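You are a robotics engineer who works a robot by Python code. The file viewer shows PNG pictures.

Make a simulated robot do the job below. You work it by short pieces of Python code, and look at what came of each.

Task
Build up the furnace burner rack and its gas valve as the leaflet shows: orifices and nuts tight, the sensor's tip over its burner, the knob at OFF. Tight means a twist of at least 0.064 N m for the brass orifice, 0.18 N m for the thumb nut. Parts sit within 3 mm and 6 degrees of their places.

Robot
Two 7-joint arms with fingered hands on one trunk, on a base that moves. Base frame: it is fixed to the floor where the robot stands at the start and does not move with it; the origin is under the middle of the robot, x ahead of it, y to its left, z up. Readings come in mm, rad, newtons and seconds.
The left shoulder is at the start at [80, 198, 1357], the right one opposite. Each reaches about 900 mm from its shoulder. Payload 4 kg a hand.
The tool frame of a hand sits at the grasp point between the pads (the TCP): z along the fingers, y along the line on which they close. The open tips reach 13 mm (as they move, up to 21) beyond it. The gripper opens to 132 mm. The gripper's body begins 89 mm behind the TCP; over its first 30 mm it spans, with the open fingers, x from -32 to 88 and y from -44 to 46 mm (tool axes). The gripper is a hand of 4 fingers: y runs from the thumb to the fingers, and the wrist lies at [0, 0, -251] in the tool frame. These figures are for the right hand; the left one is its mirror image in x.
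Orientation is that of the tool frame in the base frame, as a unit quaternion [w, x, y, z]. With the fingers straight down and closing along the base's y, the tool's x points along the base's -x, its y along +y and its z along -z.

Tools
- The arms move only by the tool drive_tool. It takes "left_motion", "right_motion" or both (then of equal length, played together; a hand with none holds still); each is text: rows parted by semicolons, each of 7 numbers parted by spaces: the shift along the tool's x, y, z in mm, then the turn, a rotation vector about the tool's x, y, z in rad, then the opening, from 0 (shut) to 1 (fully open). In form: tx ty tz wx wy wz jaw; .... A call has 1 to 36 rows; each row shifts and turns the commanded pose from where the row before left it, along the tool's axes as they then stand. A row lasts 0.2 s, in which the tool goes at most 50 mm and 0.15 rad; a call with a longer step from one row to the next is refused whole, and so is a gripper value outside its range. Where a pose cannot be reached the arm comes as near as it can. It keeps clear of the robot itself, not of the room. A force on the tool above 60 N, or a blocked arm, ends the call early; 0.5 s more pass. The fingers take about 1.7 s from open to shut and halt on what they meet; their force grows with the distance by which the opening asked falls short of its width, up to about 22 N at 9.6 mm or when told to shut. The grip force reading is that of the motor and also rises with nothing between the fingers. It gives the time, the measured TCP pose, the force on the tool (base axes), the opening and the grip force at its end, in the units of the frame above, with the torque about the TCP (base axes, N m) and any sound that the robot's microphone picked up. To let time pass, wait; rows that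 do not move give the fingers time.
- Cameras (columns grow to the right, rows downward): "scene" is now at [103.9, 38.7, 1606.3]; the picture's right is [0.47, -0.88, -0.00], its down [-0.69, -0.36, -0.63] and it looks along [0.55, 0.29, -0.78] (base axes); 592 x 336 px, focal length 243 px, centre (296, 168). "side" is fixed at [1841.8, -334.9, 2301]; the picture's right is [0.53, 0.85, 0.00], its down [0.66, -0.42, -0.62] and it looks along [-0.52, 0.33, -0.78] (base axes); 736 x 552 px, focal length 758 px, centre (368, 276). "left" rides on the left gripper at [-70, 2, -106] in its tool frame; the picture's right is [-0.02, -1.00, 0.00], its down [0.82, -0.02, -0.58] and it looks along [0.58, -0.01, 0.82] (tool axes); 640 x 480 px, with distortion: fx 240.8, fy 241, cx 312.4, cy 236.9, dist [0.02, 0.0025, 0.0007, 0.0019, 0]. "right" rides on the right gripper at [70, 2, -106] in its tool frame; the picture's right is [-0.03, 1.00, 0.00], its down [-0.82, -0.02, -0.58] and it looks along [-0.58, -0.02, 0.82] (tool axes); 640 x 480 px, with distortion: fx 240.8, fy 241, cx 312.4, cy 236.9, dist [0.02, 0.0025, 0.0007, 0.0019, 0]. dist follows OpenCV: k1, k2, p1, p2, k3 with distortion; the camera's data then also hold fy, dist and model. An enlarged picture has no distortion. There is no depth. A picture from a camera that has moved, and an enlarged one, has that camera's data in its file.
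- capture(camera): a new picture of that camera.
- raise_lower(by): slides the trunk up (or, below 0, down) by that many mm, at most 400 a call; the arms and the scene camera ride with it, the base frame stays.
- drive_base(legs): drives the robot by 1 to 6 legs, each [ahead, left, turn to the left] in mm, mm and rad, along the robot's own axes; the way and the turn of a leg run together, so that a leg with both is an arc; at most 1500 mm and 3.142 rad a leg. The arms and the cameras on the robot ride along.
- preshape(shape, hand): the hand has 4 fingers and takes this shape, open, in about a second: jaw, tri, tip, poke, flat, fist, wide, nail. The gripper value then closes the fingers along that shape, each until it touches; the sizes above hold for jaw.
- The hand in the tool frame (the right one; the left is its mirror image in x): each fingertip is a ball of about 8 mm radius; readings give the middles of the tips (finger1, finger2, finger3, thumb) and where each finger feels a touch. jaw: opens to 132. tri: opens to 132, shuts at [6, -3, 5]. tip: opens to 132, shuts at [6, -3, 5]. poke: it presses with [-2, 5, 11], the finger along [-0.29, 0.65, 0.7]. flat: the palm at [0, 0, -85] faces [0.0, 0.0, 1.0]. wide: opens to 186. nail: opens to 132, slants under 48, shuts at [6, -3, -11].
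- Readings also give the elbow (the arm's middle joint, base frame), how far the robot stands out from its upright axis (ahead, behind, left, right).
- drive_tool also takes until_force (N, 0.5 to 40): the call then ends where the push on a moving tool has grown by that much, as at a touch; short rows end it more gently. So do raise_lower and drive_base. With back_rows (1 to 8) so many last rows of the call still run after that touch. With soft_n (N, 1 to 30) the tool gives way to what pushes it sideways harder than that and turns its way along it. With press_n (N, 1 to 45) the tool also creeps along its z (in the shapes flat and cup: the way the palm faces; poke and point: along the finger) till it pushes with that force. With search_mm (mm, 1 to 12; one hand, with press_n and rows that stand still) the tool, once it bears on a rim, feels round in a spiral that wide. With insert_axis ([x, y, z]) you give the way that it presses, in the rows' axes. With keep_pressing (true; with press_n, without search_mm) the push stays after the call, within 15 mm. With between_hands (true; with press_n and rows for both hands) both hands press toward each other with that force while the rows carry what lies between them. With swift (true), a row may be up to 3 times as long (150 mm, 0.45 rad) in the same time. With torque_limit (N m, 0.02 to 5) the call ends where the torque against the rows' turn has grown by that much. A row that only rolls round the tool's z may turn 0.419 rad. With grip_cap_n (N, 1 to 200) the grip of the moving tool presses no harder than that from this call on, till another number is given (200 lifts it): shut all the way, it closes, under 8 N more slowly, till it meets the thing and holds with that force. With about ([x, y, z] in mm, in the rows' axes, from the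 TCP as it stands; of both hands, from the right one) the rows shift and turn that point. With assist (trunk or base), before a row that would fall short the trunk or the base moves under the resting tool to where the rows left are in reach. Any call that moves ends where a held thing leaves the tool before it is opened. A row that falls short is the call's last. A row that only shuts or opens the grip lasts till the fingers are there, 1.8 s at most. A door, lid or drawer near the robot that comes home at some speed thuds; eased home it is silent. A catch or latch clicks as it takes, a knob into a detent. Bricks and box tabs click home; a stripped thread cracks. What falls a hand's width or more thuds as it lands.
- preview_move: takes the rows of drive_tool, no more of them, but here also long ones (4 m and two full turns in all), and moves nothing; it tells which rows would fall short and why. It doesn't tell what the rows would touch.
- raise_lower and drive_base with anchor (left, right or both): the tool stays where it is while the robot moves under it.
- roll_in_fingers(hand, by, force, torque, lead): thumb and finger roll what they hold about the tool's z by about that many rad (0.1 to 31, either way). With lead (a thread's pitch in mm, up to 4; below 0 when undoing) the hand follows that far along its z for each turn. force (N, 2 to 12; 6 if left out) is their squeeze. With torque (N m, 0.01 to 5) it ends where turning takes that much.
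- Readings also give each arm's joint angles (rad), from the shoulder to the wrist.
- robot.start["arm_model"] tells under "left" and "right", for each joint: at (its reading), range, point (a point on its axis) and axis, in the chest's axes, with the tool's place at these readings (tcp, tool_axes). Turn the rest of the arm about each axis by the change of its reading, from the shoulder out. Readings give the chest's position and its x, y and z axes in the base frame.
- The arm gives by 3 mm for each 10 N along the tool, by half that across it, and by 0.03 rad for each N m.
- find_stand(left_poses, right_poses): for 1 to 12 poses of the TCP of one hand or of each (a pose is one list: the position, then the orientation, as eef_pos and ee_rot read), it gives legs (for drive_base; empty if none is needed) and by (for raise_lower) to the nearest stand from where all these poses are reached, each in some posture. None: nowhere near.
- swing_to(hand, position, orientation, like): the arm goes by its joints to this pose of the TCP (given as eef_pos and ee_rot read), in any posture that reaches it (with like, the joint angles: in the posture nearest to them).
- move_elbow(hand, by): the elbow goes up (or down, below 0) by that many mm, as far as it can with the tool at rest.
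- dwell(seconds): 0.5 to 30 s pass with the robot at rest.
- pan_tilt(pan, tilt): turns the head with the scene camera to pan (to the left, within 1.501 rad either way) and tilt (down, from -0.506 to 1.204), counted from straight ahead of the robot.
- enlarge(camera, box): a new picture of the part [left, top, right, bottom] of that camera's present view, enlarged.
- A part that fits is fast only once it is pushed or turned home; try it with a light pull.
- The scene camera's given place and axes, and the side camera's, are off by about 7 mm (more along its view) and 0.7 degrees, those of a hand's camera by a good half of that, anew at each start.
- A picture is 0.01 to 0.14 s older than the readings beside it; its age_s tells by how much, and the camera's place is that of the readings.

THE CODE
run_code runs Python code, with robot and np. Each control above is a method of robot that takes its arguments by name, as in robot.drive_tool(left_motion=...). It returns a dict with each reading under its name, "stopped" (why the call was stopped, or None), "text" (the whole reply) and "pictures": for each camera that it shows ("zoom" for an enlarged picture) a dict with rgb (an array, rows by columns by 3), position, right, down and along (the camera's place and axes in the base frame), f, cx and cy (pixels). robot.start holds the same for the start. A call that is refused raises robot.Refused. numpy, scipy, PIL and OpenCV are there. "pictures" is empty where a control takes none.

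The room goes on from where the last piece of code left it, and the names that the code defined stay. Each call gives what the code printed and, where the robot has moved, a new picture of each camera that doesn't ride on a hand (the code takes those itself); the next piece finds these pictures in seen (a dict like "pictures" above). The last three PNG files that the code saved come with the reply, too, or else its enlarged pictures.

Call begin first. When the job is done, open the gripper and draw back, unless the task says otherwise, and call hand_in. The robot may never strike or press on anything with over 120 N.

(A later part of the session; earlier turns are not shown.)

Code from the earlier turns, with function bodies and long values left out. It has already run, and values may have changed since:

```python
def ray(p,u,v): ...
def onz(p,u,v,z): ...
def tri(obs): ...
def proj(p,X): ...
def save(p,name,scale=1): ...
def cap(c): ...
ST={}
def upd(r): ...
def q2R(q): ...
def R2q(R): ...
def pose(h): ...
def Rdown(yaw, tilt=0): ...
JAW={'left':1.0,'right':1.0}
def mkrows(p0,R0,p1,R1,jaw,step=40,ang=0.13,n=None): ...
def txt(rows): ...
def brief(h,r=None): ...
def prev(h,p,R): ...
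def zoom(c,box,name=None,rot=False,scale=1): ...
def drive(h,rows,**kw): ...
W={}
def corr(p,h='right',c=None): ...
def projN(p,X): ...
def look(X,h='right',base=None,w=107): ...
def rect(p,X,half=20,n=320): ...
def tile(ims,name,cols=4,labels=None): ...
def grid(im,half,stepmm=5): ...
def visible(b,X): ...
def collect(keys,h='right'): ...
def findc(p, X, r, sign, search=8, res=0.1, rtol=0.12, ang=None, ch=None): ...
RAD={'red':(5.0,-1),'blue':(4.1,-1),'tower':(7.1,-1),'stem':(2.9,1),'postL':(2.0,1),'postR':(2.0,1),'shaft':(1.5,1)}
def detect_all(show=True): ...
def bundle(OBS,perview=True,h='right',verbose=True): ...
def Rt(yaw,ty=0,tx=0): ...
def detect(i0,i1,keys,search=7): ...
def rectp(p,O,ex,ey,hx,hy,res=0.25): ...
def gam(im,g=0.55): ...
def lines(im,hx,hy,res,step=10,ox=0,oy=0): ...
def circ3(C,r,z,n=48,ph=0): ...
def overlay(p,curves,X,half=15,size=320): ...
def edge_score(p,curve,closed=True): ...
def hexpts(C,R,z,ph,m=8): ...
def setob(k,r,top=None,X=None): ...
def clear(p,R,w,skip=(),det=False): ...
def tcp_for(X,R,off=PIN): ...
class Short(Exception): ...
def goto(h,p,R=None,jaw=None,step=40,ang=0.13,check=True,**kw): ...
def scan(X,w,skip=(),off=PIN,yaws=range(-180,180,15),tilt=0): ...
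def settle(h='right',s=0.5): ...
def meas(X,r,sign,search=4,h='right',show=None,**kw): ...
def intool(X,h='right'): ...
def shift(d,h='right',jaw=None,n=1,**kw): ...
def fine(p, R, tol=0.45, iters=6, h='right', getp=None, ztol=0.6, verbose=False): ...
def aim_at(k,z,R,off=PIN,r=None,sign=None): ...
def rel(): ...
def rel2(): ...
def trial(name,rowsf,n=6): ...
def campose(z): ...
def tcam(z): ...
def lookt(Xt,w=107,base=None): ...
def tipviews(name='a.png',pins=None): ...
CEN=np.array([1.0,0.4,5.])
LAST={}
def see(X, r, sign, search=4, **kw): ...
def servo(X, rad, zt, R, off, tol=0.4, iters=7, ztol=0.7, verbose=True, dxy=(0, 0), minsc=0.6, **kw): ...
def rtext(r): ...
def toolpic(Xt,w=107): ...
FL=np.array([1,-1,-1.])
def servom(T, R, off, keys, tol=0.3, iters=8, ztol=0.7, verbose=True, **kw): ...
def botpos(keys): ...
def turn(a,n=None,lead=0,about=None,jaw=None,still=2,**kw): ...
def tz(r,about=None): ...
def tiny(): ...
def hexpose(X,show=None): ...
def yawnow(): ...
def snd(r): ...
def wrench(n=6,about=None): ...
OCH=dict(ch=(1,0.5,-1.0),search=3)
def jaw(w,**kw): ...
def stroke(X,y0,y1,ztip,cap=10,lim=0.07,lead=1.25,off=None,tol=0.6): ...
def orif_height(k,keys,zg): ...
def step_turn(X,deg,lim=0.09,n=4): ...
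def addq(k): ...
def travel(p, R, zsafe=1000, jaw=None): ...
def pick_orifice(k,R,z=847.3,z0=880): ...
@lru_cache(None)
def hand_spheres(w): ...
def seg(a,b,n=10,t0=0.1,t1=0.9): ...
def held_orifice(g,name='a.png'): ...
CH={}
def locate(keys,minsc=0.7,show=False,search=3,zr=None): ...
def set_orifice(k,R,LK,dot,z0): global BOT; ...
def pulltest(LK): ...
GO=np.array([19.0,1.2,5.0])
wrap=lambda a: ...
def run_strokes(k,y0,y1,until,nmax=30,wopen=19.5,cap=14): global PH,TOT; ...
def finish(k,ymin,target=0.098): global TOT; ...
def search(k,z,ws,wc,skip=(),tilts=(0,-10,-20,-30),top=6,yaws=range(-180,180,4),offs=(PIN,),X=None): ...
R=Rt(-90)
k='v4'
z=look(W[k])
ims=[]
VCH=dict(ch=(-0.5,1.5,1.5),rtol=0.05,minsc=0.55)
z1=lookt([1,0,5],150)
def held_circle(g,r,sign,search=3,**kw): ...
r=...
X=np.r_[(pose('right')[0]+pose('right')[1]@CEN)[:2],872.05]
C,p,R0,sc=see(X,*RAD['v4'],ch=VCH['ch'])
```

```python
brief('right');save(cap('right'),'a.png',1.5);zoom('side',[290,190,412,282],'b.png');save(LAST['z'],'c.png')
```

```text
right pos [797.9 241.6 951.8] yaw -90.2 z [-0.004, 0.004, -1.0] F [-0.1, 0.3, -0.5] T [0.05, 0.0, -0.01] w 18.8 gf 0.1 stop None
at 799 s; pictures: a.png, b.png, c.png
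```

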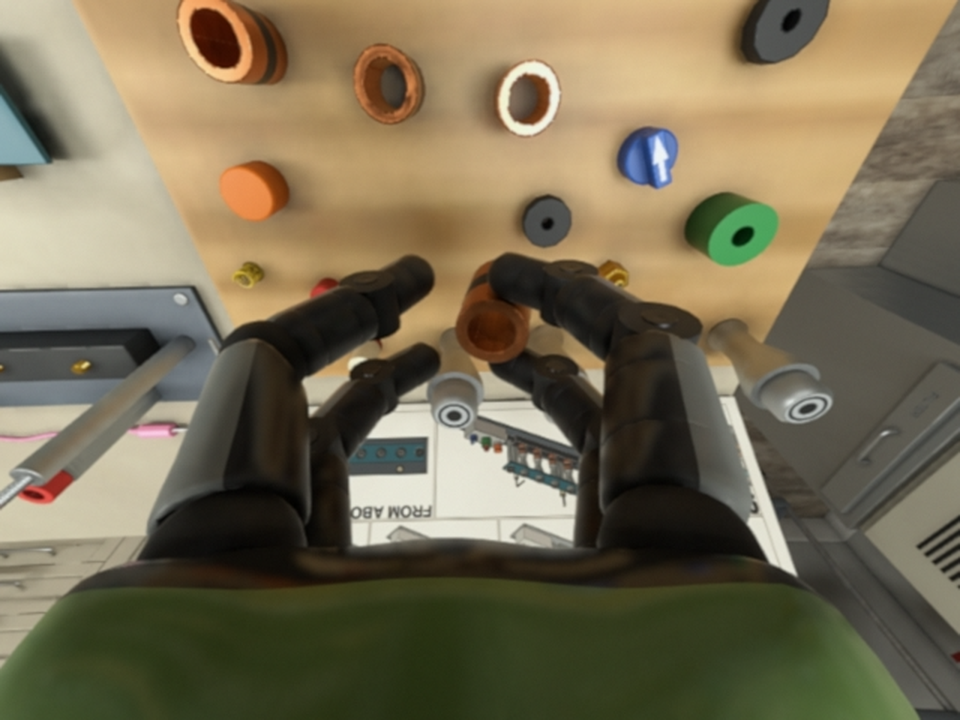

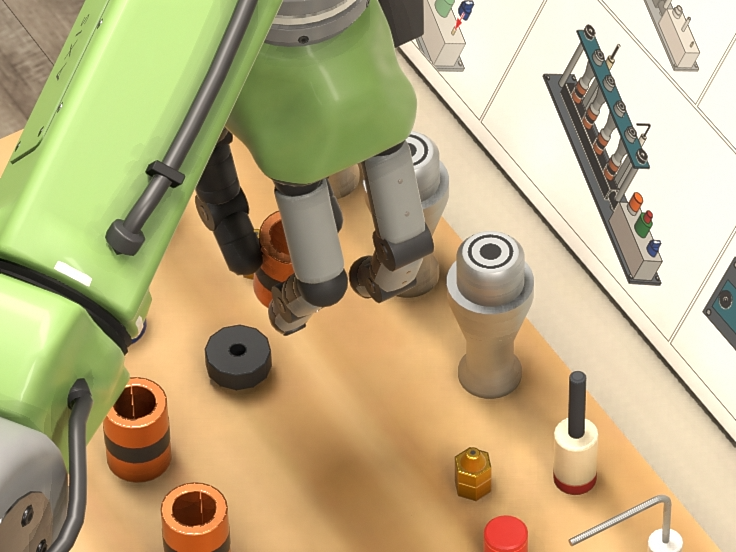

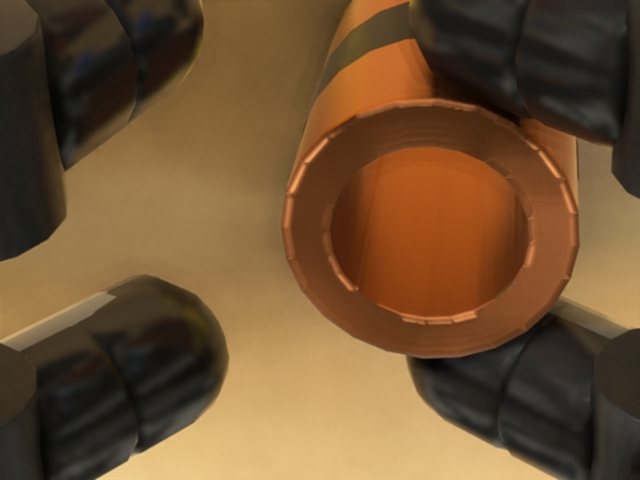

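```python
def held_sleeve(g,name='a.png',H=36):
    C,rr,sc=held_circle(g,8.8,-1,search=5,ch=VCH['ch'],rtol=0.06);q=toolpic(C+[0,0,15],150);c=C*FL
    tile([overlay(q,[circ3(c,13.3,c[2]),circ3(c,13.3,c[2]-H),circ3(c,13.4,c[2]-13),circ3(c,13.4,c[2]-23)],c-[0,0,15],26,480)],name,1)
    print('sleeve',C,'r %.2f sc %.2f'%(rr,sc));return C
g=held_sleeve([0.8,11,-2.7],'b.png')
goto('right',[806,242,885],step=12);g=held_sleeve(g)
shift([0,0,-12],n=4,until_force=1.5)
for i in range(6):
    r=shift([0,0,-1.5],n=1,until_force=2);F=settle()['right_mean force'];print(ST['right_eef_pos'],F);g=held_sleeve(g)
    if F[2]>0.6 :break
```

```text
sleeve [ 1.89 10.28 -2.7 ] r 8.36 sc 0.46
sleeve [ 1.61 10.9  -2.7 ] r 8.23 sc 0.45
[806.7, 242.4, 868.9] [0.2, -0.16, -0.05]
sleeve [ 1.55 11.23 -2.7 ] r 8.90 sc 0.79
[806.5, 242.0, 869.6] [0.03, 0.04, 0.08]
sleeve [ 1.52 11.75 -2.7 ] r 8.86 sc 0.87
[806.9, 242.1, 869.1] [-0.75, 0.19, 1.6]
sleeve [ 0.7  11.74 -2.7 ] r 8.87 sc 0.87
at 806 s; pictures: scene, side, b.png, a.png
```

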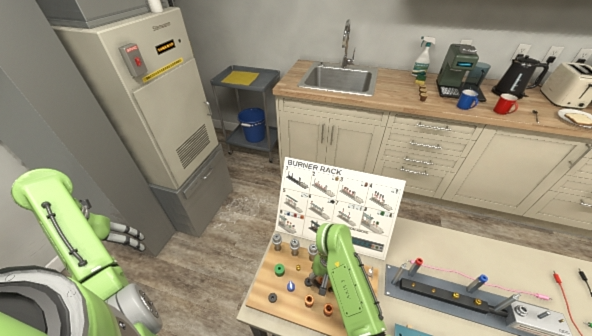

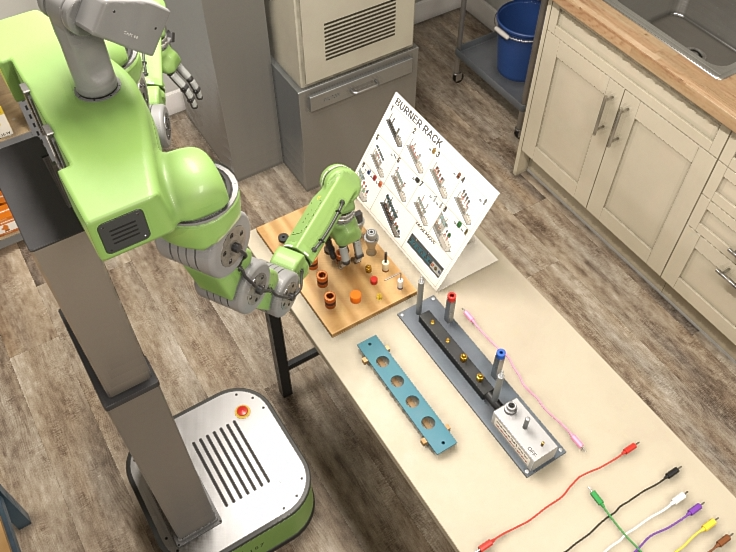

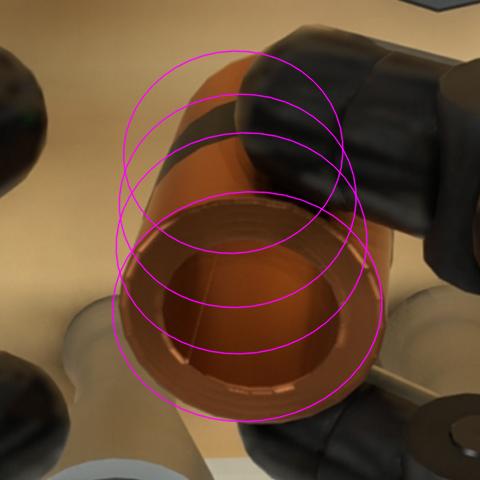

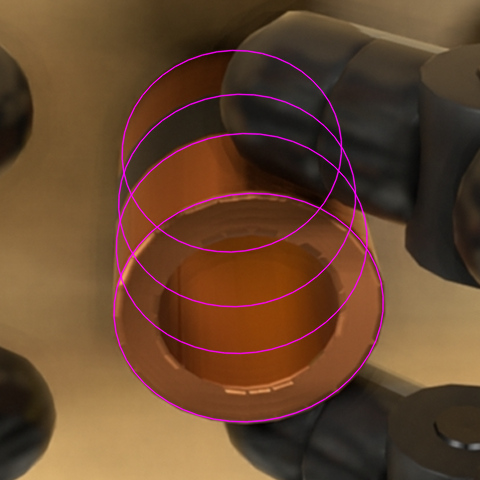

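```python
X=np.array([795.2,241.3,872.05])
for i in range(6):
    r=drive('right',[[0,0.3,1,0,0,0,JAW['right']]]*2,until_force=8);F=settle()['right_mean force']
    C,p,R0,sc=see(X,*RAD['v4'],ch=VCH['ch'],rtol=0.05);g=R0.T@(C-p);print(ST['right_eef_pos'],F,C,g,'%.2f'%sc,ST.get('right_touch') if 'right_touch' in r else None)
    if sc>0.6:X=C
    if i>0 and abs(F[2])<0.4:break
held_sleeve(g)
```

```text
[806.1, 242.1, 863.4] [0.18, 0.17, 0.56] [796.34 240.56 872.05] [ 2.04 10.51 -7.59] 0.90 [[11.5, 14.7, 5.3], [-12.4, 15.3, 4.6], None, None]
[805.2, 241.3, 862.6] [-0.03, 0.24, 0.76] [798.67 238.39 872.05] [ 1.79  8.62 -8.77] 0.88 [[12.2, 15.1, 4.3], [-12.3, 14.6, 4.2], None, None]
[804.7, 241.5, 861.6] [-0.07, -0.16, 0.24] [798.7  240.03 872.05] [  1.73   7.68 -10.62] 0.89 [[12.0, 13.4, 5.1], [-11.2, 13.6, 4.9], None, None]
sleeve [  1.75   7.69 -10.62] r 8.73 sc 0.87
at 810 s; pictures: scene, side, a.png
```

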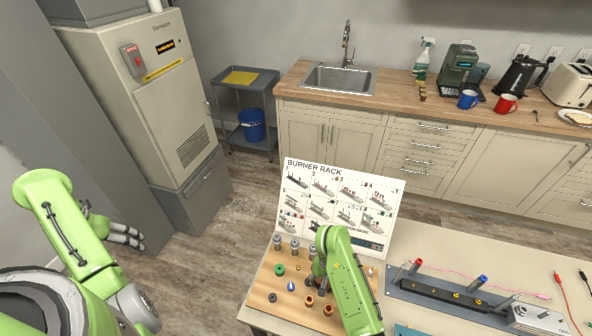

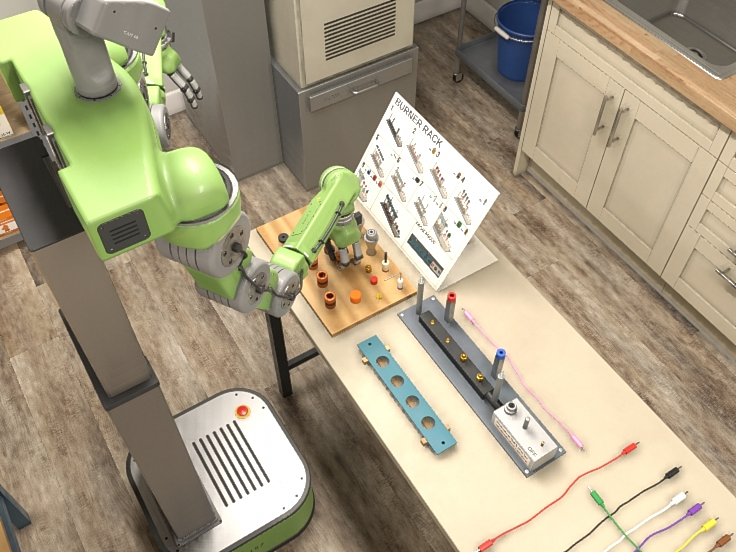

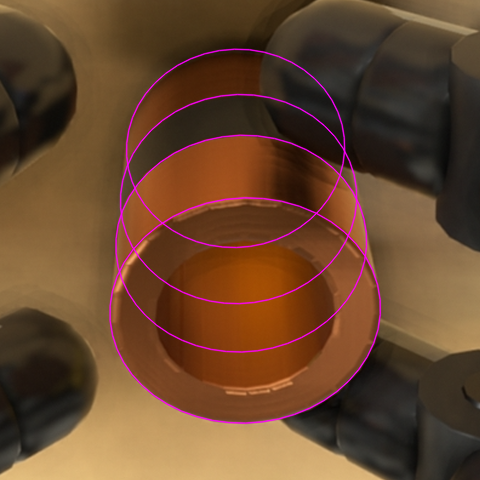

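```python
for i in range(4):
    r=drive('right',[[0,0.8,0.8,0,0,0,JAW['right']]]*2,until_force=8);r=settle();F=r['right_mean force']
    C,p,R0,sc=see(X,*RAD['v4'],ch=VCH['ch'],rtol=0.05);g=R0.T@(C-p);print(ST['right_eef_pos'],F,C,g,'%.2f'%sc,r.get('right_touch'))
    if sc>0.6:X=C
    if g[1]<4.5:break
if g[1]<5:
    jaw(26);C,p,R0,sc=see(X,*RAD['v4'],ch=VCH['ch'],rtol=0.05);print(C,R0.T@(C-p))
    shift([0,0,24],n=4,until_force=3);C,p,R0,sc=see(X,*RAD['v4'],ch=VCH['ch'],rtol=0.05);g=R0.T@(C-p);print(C,g,sc);W['v4']=C;setob('v4',13.5)
held_sleeve(g)
```

```text
[803.1, 241.7, 860.0] [-0.11, 0.21, 0.0] [798.26 239.5  872.05] [  1.17   6.24 -11.5 ] 0.86 None
[801.2, 241.2, 858.6] [0.03, 0.3, -0.02] [797.44 240.22 872.05] [  1.36   4.49 -13.46] 0.83 None
[797.41 240.19 872.05] [  1.39   4.53 -13.51]
[797.83 239.24 872.05] [0.6  4.44 9.82] 0.8532153
sleeve [0.61 4.44 9.82] r 8.78 sc 0.88
at 815 s; pictures: scene, side, a.png
```

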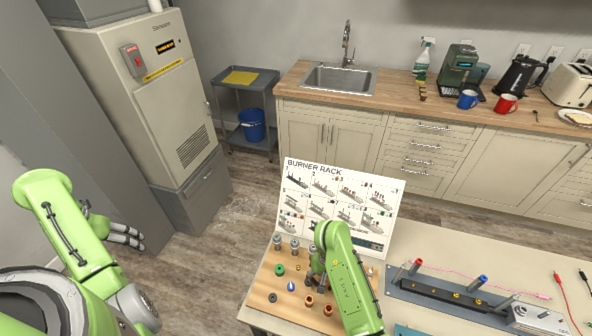

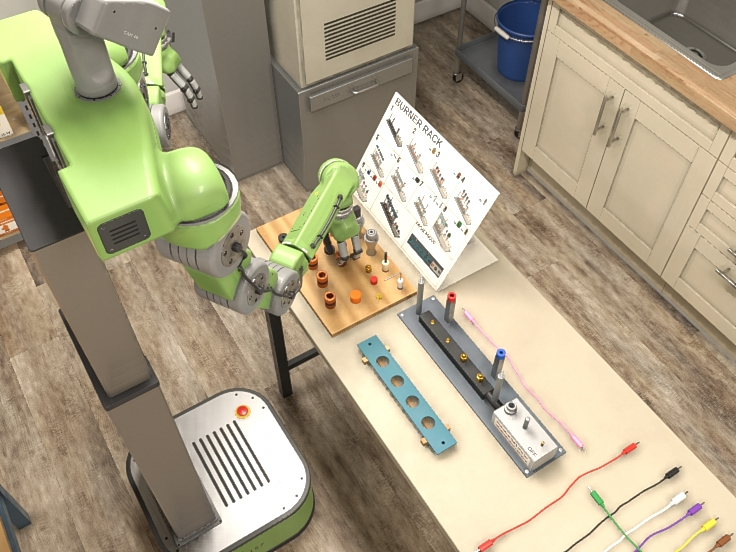

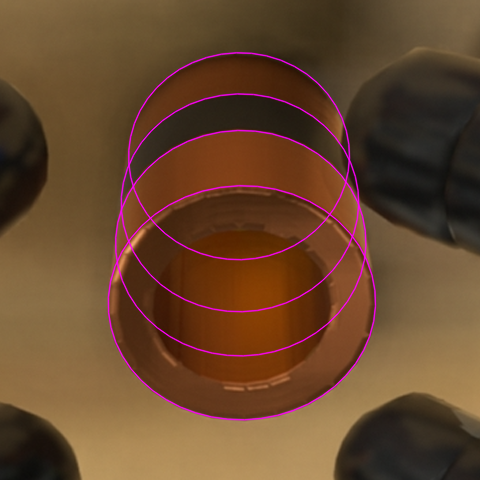

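```python
R=Rt(106);print(clear(tcp_for([*W['o4'][:2],848],R,GO),R,19,('o4',),True))
travel(tcp_for([*W['o4'][:2],930],R,GO),R,990,jaw=19/132);settle();brief('right');print(ST['right_joint angles'])
servo(W['o4'],RAD['o4'],925,R,GO,tol=1,ztol=2,**OCH)
r=shift([0,0,-45],n=5,until_force=3);print(r['stopped']);servo(W['o4'],RAD['o4'],880,R,GO,tol=0.6,**OCH)
save(cap('right'),'b.png',1)
dot=pick_orifice('o4',R,z=848)
```

```text
(3.328075746766883, 'rcap')
right pos [859.4 265.  935.2] yaw 105.8 z [-0.004, -0.005, -1.0] F [-0.8, -0.6, 0.5] T [0.04, -0.01, 0.0] w 19.2 gf 0.1 stop None
[-0.419, -0.094, 0.974, 0.876, 2.377, 2.189, -2.19]
  servo 1 err [ 0.44 -0.42 -0.15] tilt [-0.27  0.21 -0.13] C [855.32 284.09 858.31] sc 0.88
None
  servo 0 err [-0.08 -0.22  0.42] tilt [-0.15  0.14 -0.19] C [855.64 283.76 858.31] sc 0.90
  servo 0 err [-0.38  0.05 -0.69] tilt [-0.27  0.17 -0.16] C [855.86 284.13 858.31] sc 0.91
  servo 1 err [-0.29  0.1   0.13] tilt [-0.19  0.12 -0.1 ] C [855.92 283.94 858.31] sc 0.91
[0.05, -0.12, -0.05]
gripped [19.04  0.88 -5.38] lag -5.84825522234263 [[19.0, 7.8, 4.5], None, None, [18.0, -7.3, 4.6]] [0.09, -0.61, -0.01]
dot [18.8   0.78 -5.38] bot [18.8   0.63 16.82] ph -3.0 sc 0.88
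at 834 s; pictures: scene, side, b.png, a.png
```

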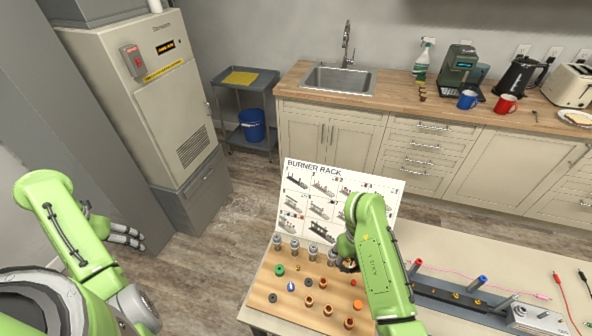

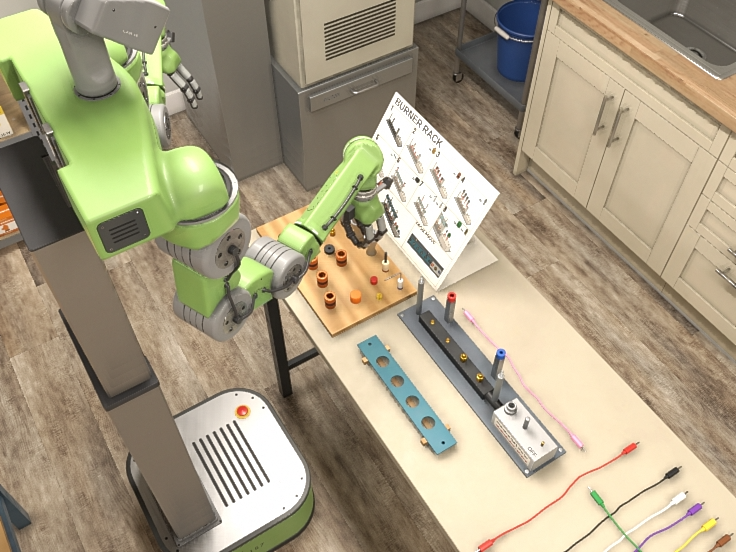

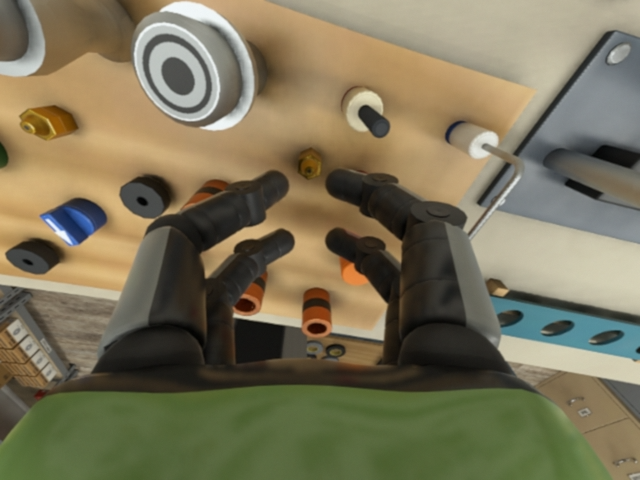

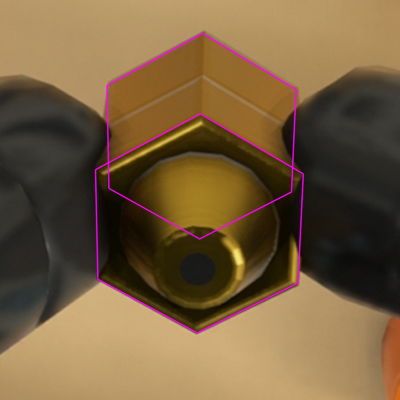

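```python
shift([0,0,40],n=2)
r=upd(robot.drive_base(legs=[[0,-270,0]]));print(r['robot x, y, heading'],r['stopped']);brief('right')
R=Rt(147);BOT=LAST['bot']
goto('right',tcp_for([*W['s1'][:2],990],R,BOT),R);settle();brief('right');print(ST['right_joint angles'])
dot=held_orifice(dot);BOT=LAST['bot']
LK=['s1','s2','q3','q4','blue','red','scr1','scr2','postL']
servom([*W['s1'][:2],975],R,BOT,LK,tol=1,ztol=2)
r=shift([0,0,-80],n=8,until_force=3);print(r['stopped'])
servom([*W['s1'][:2],895],R,BOT,LK,tol=0.6,show=True);print(ST['right_joint angles'])
save(cap('right'),'b.png',1)
```

```text
[1121.8, -220.9, 1.574] None
right pos [1135.   268.5 1016.7] yaw 105.7 z [-0.008, -0.004, -1.0] F [0.1, 0.3, 0.0] T [-0.03, 0.02, -0.03] w 5.2 gf 10.2 stop None
right pos [1089.3  311.4 1006. ] yaw 146.8 z [0.005, 0.003, -1.0] F [0.0, 0.3, -0.4] T [-0.02, 0.0, 0.0] w 5.2 gf 10.5 stop None
[-0.469, 0.161, 1.073, 0.567, 2.321, 2.258, -2.902]
dot [18.82  0.78 -5.38] bot [18.82  0.63 16.82] ph -3.0 sc 0.97
  servom 1 err [ 0.35  0.05 -0.11] tilt [-0.07 -0.11  0.14] (['s1', 'q3', 'q4', 'red', 'postL'], 0.036, array([ 0.4 , -1.26,  0.34,  0.31,  1.63, -2.18]))
None
  servom 0 err [-0.22  0.38 -0.48] tilt [-0.14 -0.09  0.13] (['s1', 's2', 'red', 'postL'], 0.027, array([-0.11, -0.1 ,  0.65, -1.06,  1.69, -0.52]))
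[-0.461, 0.216, 0.796, 0.593, 2.503, 1.96, -2.745]
at 844 s; pictures: scene, side, a.png, loc.png, b.png
```

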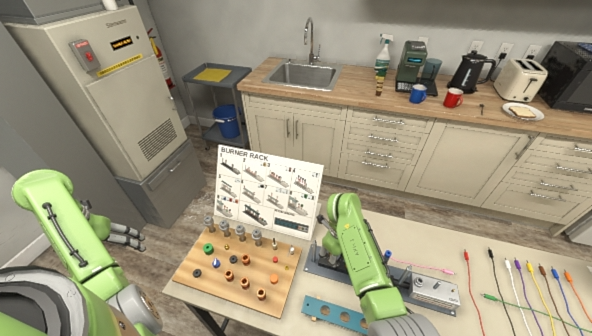

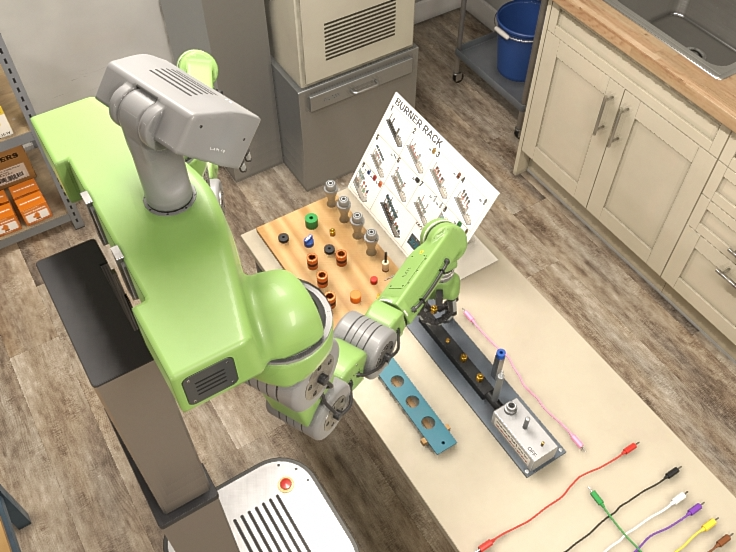

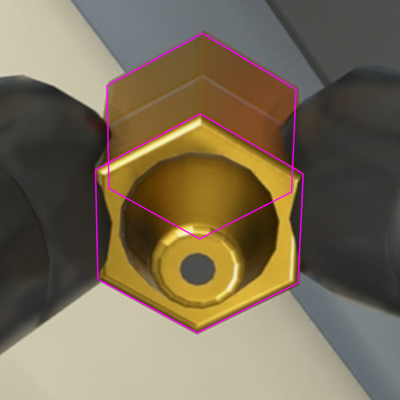

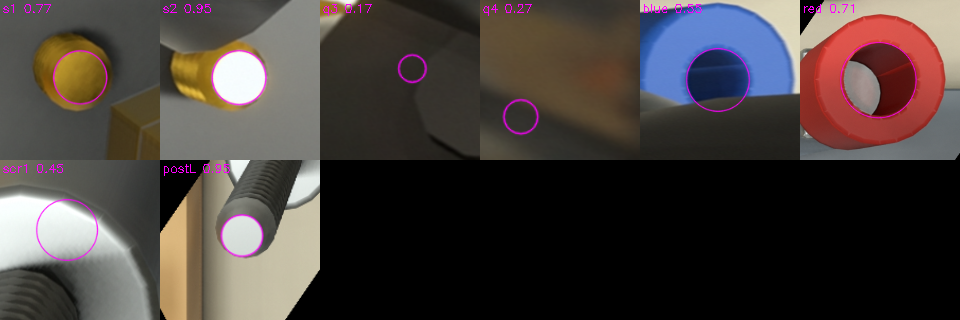

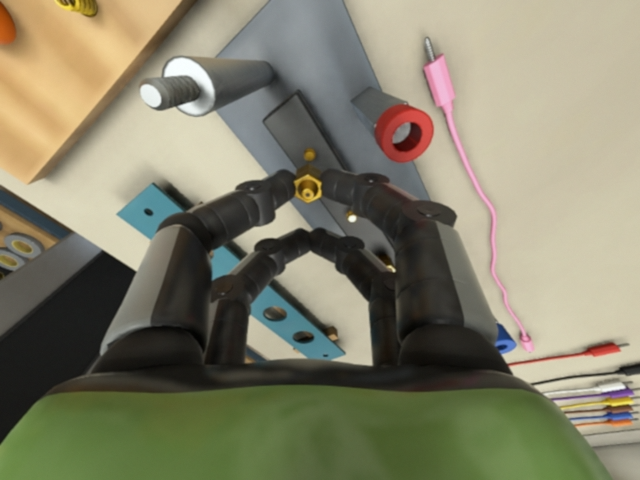

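```python
LK1=['s2','q3','red','postL','scr1']
dot=set_orifice('s1',R,LK1,dot,895)
AB=list(dot*[1,1,0]+[-0.8,-0.3,5])
r=turn(np.radians(38),lead=1.25,torque_limit=0.12,still=3);print(r['stopped'],r['right_mean force'],yawnow(),snd(r));TOT=38
ok,up=pulltest(LK1)
if ok:
    AB=[18.2,1.1,5.0];shift([0,0,-2]);C,PH,p,R0,sc=hexpose(np.r_[W['s1'][:2],877.]);print(PH)
    run_strokes('s1',150,108,500,nmax=8)
```

```text
dot [18.83  0.75 -5.38] bot [19.13  0.6  16.81] ph -9.0 sc 0.97
  servom 1 err [0.23 0.04 0.52] tilt [-0.06  0.01  0.17] (['red'], 0.008, array([-0.39, -0.41, -0.38, -0.48,  0.25, -1.03]))
2 stopped in row 2 (right hand): the force on the tool changed by as much as was asked; the commanded pose now lies on the row's line, as far along as the tool got [-1.61, 1.52, -0.44] [1075.43  321.59  855.6 ] ['red']
dot [19.37  0.7  -5.38] bot [19.37  0.85 16.82] ph -3.0 sc 0.97
None [0.86, 1.94, -0.77] 109.21874791050139 []
pull 1.2 [0.17, 0.55, -1.79] [1075.16  321.85  856.21]
44.0
84(lag 10,F 1.4,T 0.01) 101(lag -7,F 1.3,T -0.01) 146(lag 8,F 1.6,T 0.01) 159(lag -5,F 1.0,T 0.03) 205(lag 9,F 1.0,T -0.03) 221(lag -7,F 1.0,T 0.03) 266(lag 8,F 0.8,T -0.04) 321(lag 13,F 1.0,T 0.02) None []
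at 914 s; pictures: scene, side, a.png
```

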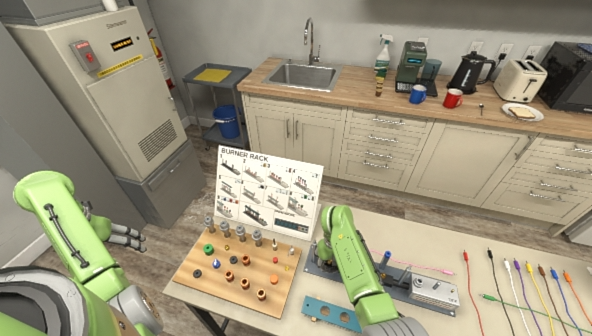

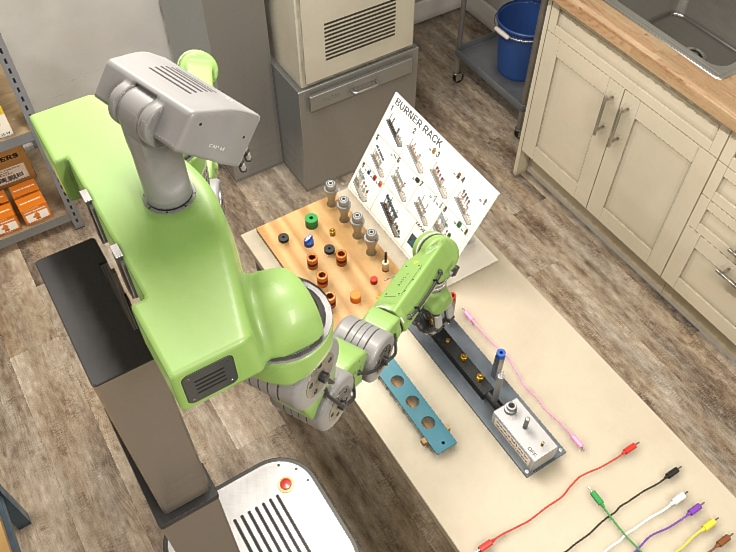

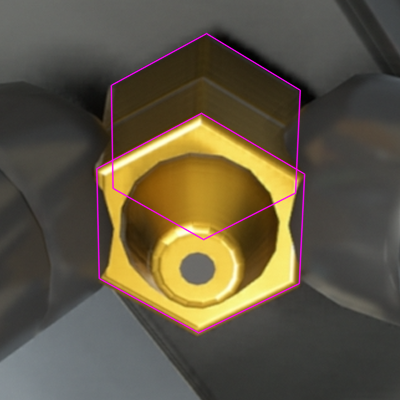

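```python
print(orif_height('s1',LK1,876.3))
run_strokes('s1',150,108,1150,nmax=24);print(yawnow(),PH,wrench(8));print(orif_height('s1',LK1,874));tiny()
```

```text
(array([1075.16,  321.68,  876.34]), (['q3', 'red', 'scr1'], 0.005))
341(lag -7,F 2.0,T 0.03) 387(lag 7,F 2.9,T 0.02) 400(lag -6,F 0.7,T 0.02) 448(lag 6,F 1.9,T 0.00) 502(lag 12,F 1.4,T 0.03) 523(lag -9,F 1.2,T 0.02) 568(lag 6,F 1.7,T 0.02) 624(lag 10,F 2.3,T 0.02) 642(lag -8,F 1.5,T 0.01) 688(lag 6,F 1.1,T 0.03) 741(lag 13,F 1.0,T 0.00) 762(lag -8,F 1.1,T 0.00) 808(lag 6,F 1.4,T 0.02) 862(lag 12,F 1.3,T 0.00) 882(lag -8,F 1.5,T 0.01) 927(lag 7,F 0.9,T -0.01) 984(lag 10,F 0.7,T 0.01) 1002(lag -8,F 1.5,T -0.00) 1048(lag 6,F 0.6,T 0.04) 1116(lag -2,F 0.3,T 0.02) 1132(lag 17,F 0.7,T 0.10) stopped in row 4 (right hand): the torque grew by the amount asked; the commanded pose is now the measured one []
133.3316027618992 30.0 (array([-0.45, -1.16, -0.11]), 0.10886860707879209)
(array([1075.12,  321.62,  873.85]), (['s2', 'red'], 0.024))
at 1079 s; pictures: scene, side, z.png
```

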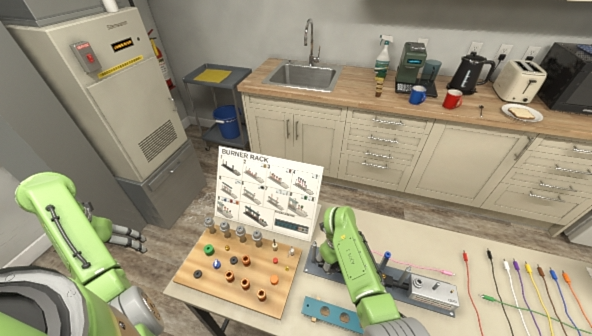

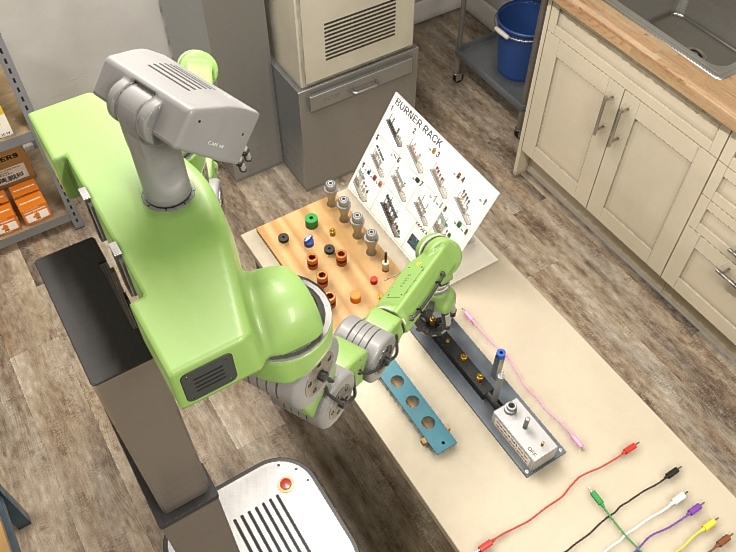

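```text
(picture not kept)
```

```python
print(wrench(12));jaw(19.5);print(wrench(6),hexpose(np.r_[W['s1'][:2],873.7])[1]);addq('s1')
r=shift([0,0,30],n=3,until_force=4);print(r['stopped']);shift([0,0,115],n=4)
goto('right',[1080,260,1015],Rt(90))
r=upd(robot.drive_base(legs=[[0,290,0]]));print(r['robot x, y, heading'],r['stopped']);brief('right')
R=Rt(88);print(clear(tcp_for([*W['o2'][:2],848.5],R,GO),R,18,('o2',),True))
travel(tcp_for([*W['o2'][:2],935],R,GO),R,990,jaw=18/132);settle();brief('right');print(ST['right_joint angles'])
servo(W['o2'],RAD['o2'],925,R,GO,tol=1,ztol=2,**OCH)
r=shift([0,0,-45],n=5,until_force=3);print(r['stopped']);servo(W['o2'],RAD['o2'],880,R,GO,tol=0.6,**OCH)
save(cap('right'),'b.png',1)
```

```text
(array([-0.8 , -1.56,  0.  ]), 0.11137800494523525)
(array([-0.05, -0.15, -0.1 ]), 0.0025474350941027285) 31.0
None
[830.9, -221.7, 1.573] None
right pos [ 787.4  260.7 1015.7] yaw 90.0 z [0.003, -0.003, -1.0] F [-0.4, 0.8, -0.1] T [0.01, 0.03, 0.0] w 19.7 gf 0.0 stop None
(2.422191943937934, 'coil')
right pos [703.8 251.5 939.3] yaw 87.7 z [-0.004, 0.004, -1.0] F [-0.1, 0.3, 0.7] T [0.0, -0.01, 0.02] w 18.3 gf 0.1 stop None
[-0.688, 0.311, 0.517, 0.951, 2.356, 2.215, -1.627]
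  servo 1 err [-0.27  0.47  0.51] tilt [-0.04 -0.18 -0.19] C [705.05 269.11 858.44] sc 0.90
None
  servo 2 err [0.41 0.28 0.07] tilt [-0.13 -0.2  -0.35] C [704.51 269.87 858.44] sc 0.90
at 1104 s; pictures: scene, side, b.png
```

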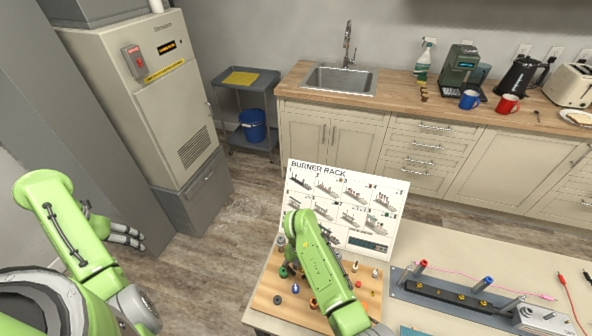

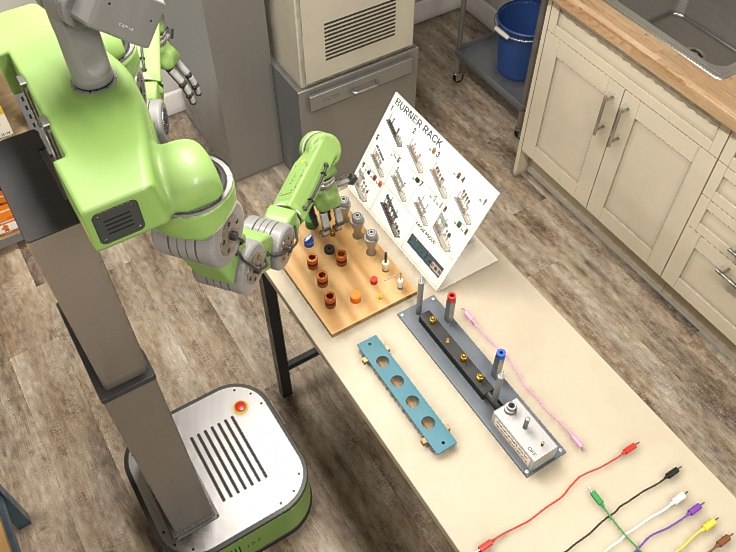

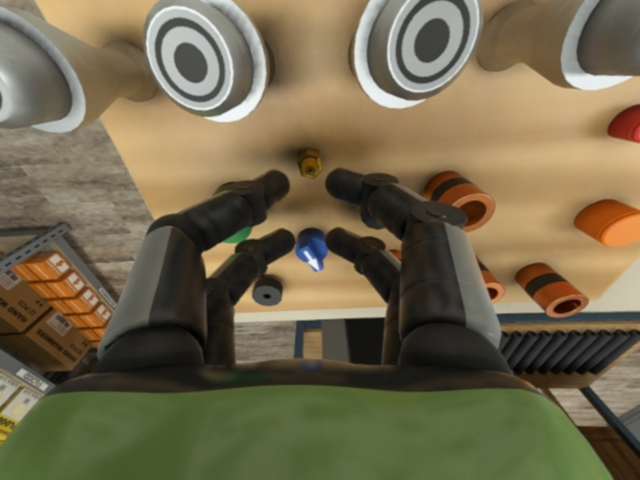

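```python
dot=pick_orifice('o2',R,z=848.5);BOT=LAST['bot']
shift([0,0,40],n=2)
r=upd(robot.drive_base(legs=[[0,-170,0]]));print(r['robot x, y, heading'],r['stopped'])
for w in(19,6):scan([*W['s2'][:2],863.5],w,(),off=GO,yaws=range(45,140,5))
R=Rt(120)
goto('right',tcp_for([*W['s2'][:2],990],R,BOT),R);settle();brief('right');print(ST['right_joint angles'])
dot=held_orifice(dot);BOT=LAST['bot']
LK=['s2','q1','q3','q4','blue','red','scr1','scr2','postL']
servom([*W['s2'][:2],975],R,BOT,LK,tol=1,ztol=2)
r=shift([0,0,-80],n=8,until_force=3);print(r['stopped'])
servom([*W['s2'][:2],895],R,BOT,LK,tol=0.6,show=True);print(ST['right_joint angles'])
```

```text
servo 3 err [-0.1   0.46  0.07] tilt [-0.15 -0.21 -0.33] C [705.88 268.47 858.44] sc 0.92
  servo 3 err [0.16 0.01 0.27] tilt [-0.02 -0.2  -0.3 ] C [705.23 269.7  858.44] sc 0.92
[0.17, 0.22, -0.07]
gripped [17.79  0.8  -4.8 ] lag 4.269358473174407 [[18.2, 7.0, 3.9], None, None, [19.8, -7.1, 4.2]] [0.38, 0.02, 0.16]
dot [17.9   0.63 -4.8 ] bot [18.2   0.93 17.4 ] ph 4.0 sc 0.90
[999.1, -218.6, 1.574] None
  t0 x19 45:4 50:6 55:9 60:11 65:13 70:15 75:16 80:15 85:15 90:14 95:15 100:15 105:16 110:15 115:12 120:9 125:6 130:3 135:2
  t0 x19 45:9 50:12 55:13 60:14 65:15 70:18 75:20 80:21 85:20 90:20 95:20 100:21 105:21 110:20 115:17 120:14 125:11 130:8 135:7
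right pos [1139.2  305.6 1008.1] yaw 120.3 z [0.002, 0.003, -1.0] F [-0.5, 0.3, 0.7] T [0.01, -0.01, 0.02] w 7.2 gf 10.4 stop None
[-0.124, -0.11, 1.155, 0.831, 2.239, 2.388, -2.875]
dot [18.03  0.66 -4.8 ] bot [18.33  0.66 17.4 ] ph 3.0 sc 0.88
  servom 1 err [ 0.26 -0.79  0.7 ] tilt [ 0.17 -0.07  0.22] (['q1', 'q3', 'blue', 'red', 'scr1', 'postL'], 0.119, array([ 0.39,  0.95, -0.99,  1.25,  0.2 ,  0.76]))
None
  servom 7 err [-0.29  0.01  0.21] tilt [ 0.2  -0.13  0.21] (['s2', 'q1', 'blue', 'scr1'], 0.015, array([-0.94,  0.13, -1.34, -1.13,  1.27, -0.65]))
[-0.115, -0.04, 0.864, 0.855, 2.445, 2.061, -2.677]
at 1129 s; pictures: scene, side, a.png, loc.png
```

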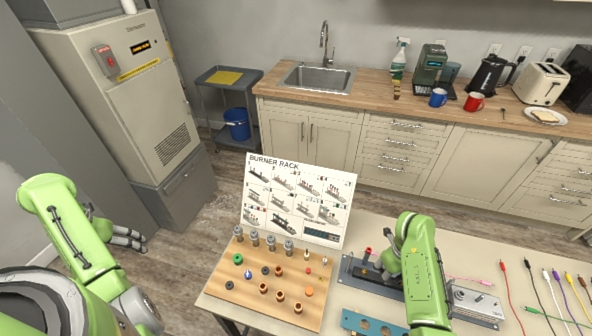

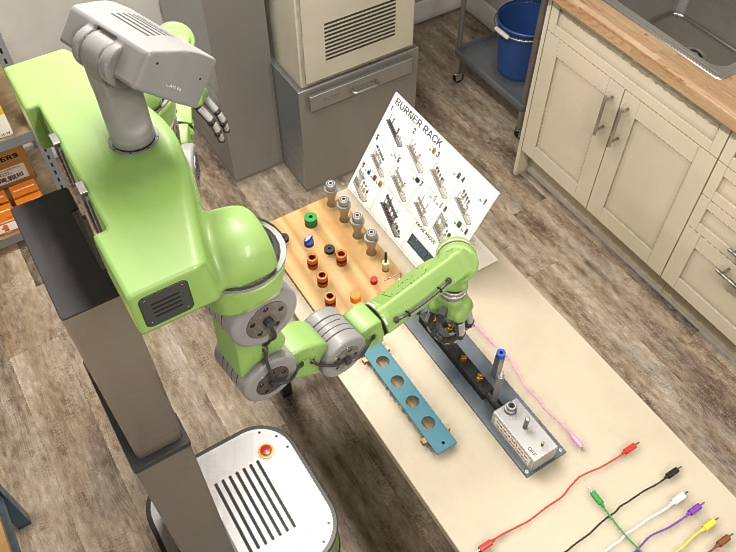

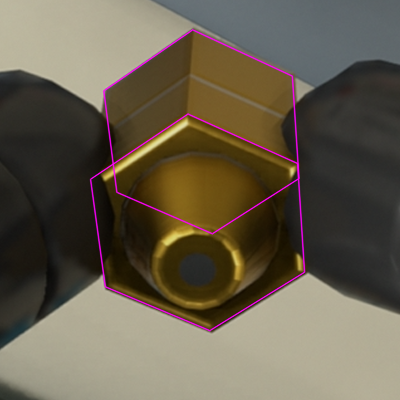

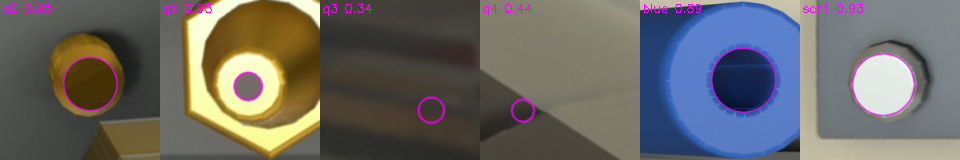

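```python
LK2=['q1','q3','blue','red','scr1']
dot=set_orifice('s2',R,LK2,dot,895)
AB=list(dot*[1,1,0]+[-0.8,-0.3,5])
r=turn(np.radians(62),lead=1.25,torque_limit=0.12,still=3);print(r['stopped'],r['right_mean force'],yawnow(),snd(r));TOT=62
ok,up=pulltest(LK2)
if ok:
    AB=[18.2,1.1,5.0];shift([0,0,-2]);C,PH,p,R0,sc=hexpose(np.r_[W['s2'][:2],877.]);print(PH)
    run_strokes('s2',121,57,1180,nmax=20);print(yawnow(),PH,wrench(8));print(orif_height('s2',LK2,874))
```

```text
dot [18.1   0.96 -4.8 ] bot [18.55  0.81 17.4 ] ph 4.0 sc 0.92
  servom 4 err [-0.11 -0.26 -0.67] tilt [ 0.26 -0.09  0.22] (['q1', 'scr1'], 0.018, array([ 0.59, -0.27, -1.17,  0.41, -2.14,  2.11]))
3 stopped in row 2 (right hand): the force on the tool changed by as much as was asked; the commanded pose now lies on the row's line, as far along as the tool got [-1.19, 1.8, -1.44] [1135.64  321.78  855.94] ['q1', 'scr1']
dot [18.71  0.88 -4.8 ] bot [18.71  0.88 17.4 ] ph 6.0 sc 0.92
None [0.75, -0.22, -1.49] 58.05347189542171 []
pull 1.2 [1.43, -0.01, -3.36] [1135.03  321.82  855.71]
8.0
132(lag 1,F 2.2,T -0.01) 191(lag 2,F 1.7,T 0.02) 254(lag -1,F 2.0,T 0.01) 310(lag 2,F 1.1,T -0.02) 371(lag 2,F 2.1,T -0.01) 432(lag 1,F 1.4,T 0.01) 492(lag 0,F 1.0,T 0.01) 552(lag 1,F 1.9,T 0.01) 613(lag -0,F 0.2,T 0.01) 674(lag -1,F 0.7,T -0.01) 734(lag -1,F 1.6,T 0.03) 792(lag 0,F 1.2,T -0.03) 854(lag -1,F 1.8,T -0.02) 914(lag -1,F 1.7,T 0.01) 974(lag -1,F 1.2,T 0.03) 1034(lag -1,F 1.7,T 0.02) 1084(lag 9,F 2.2,T 0.12) None []
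57.23004277265007 6.0 (array([ 1.45, -0.8 , -0.07]), 0.11252579389951316)
(array([1135.28,  321.7 ,  873.67]), (['q1', 'q3', 'red'], 0.012))
at 1305 s; pictures: scene, side, a.png
```

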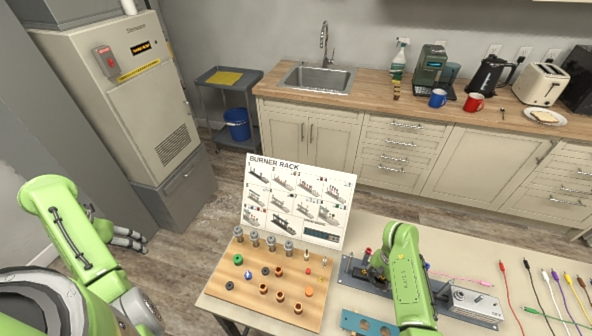

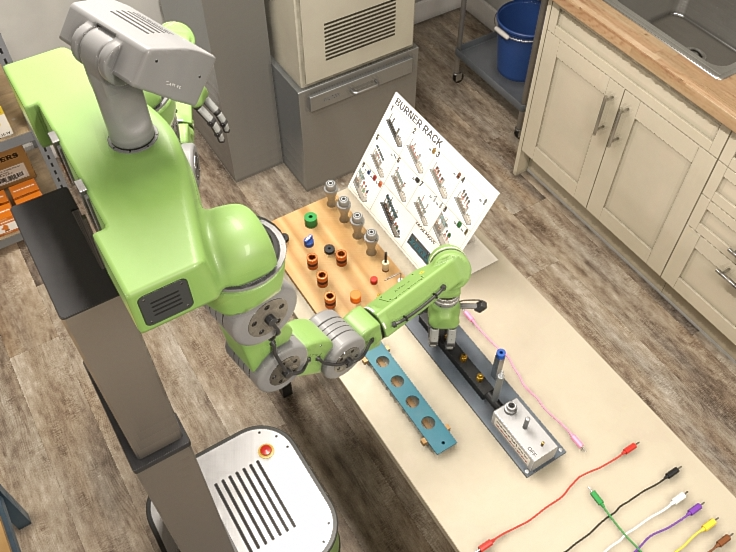

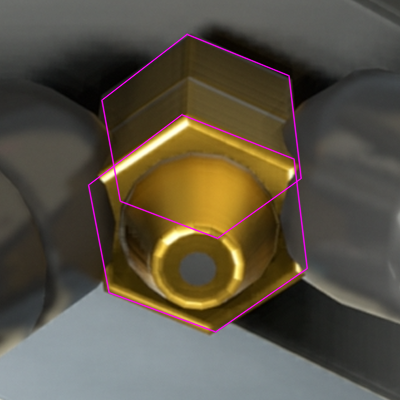

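```python
print(wrench(10));jaw(19.5);print(wrench(4),hexpose(np.r_[W['s2'][:2],873.7])[1]);addq('s2')
r=shift([0,0,30],n=3,until_force=4);print(r['stopped']);shift([0,0,115],n=4);jaw(100)
goto('right',[1165,250,1000],Rt(90));goto('right',[1165,250,1000],Rt(90,-25));settle()
b=corr(cap('right'));ims=[]
for k in['s1','s2','s3','s4']:
    try: print(k,orif_height(k,['red','blue','scr1','scr2','postL','postR'],873.7))
    except Short as e: print(e)
    X=np.r_[W[k][:2],863];z=look(X,base=b);ims.append(overlay(z,[],X,20,300))
tile(ims,'a.png',4)
goto('right',[1165,250,1000],Rt(90),jaw=34/132)
for k in['v1','v2','v3','v4']: print(k);scan([*W[k][:2],864],34,(k,),off=GO)
for k,ys in[('s1',range(105,160,5)),('s4',range(25,80,5))]:
    print(k);scan([*W[k][:2],880],32,('q'+k[1],'q'+k[1]+'h'),off=GO,yaws=ys)
```

```text
(array([ 1.34, -0.83, -0.01]), 0.11660786770685673)
(array([ 0.08, -0.25,  0.09]), 0.018881825053689332) 5.0
None
no landmark
Traceback (most recent call last):
  File "code84", line 9, in <module>
    X=np.r_[W[k][:2],863];z=look(X,base=b);ims.append(overlay(z,[],X,20,300))
                                                      ~~~~~~~^^^^^^^^^^^^^^^
  File "code28", line 6, in overlay
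    uv=projN(p,X)[0];s=p['f']/((np.array(X)-p['position'])@p['along'])*half
       ~~~~~^^^^^
  File "code16", line 13, in projN
    X=np.asarray(X,float).reshape(-1,3)-p['position']
                                        ~^^^^^^^^^^^^
TypeError: 'NoneType' object is not subscriptable
at 1322 s; pictures: scene, side, 2964_zoom.png
```

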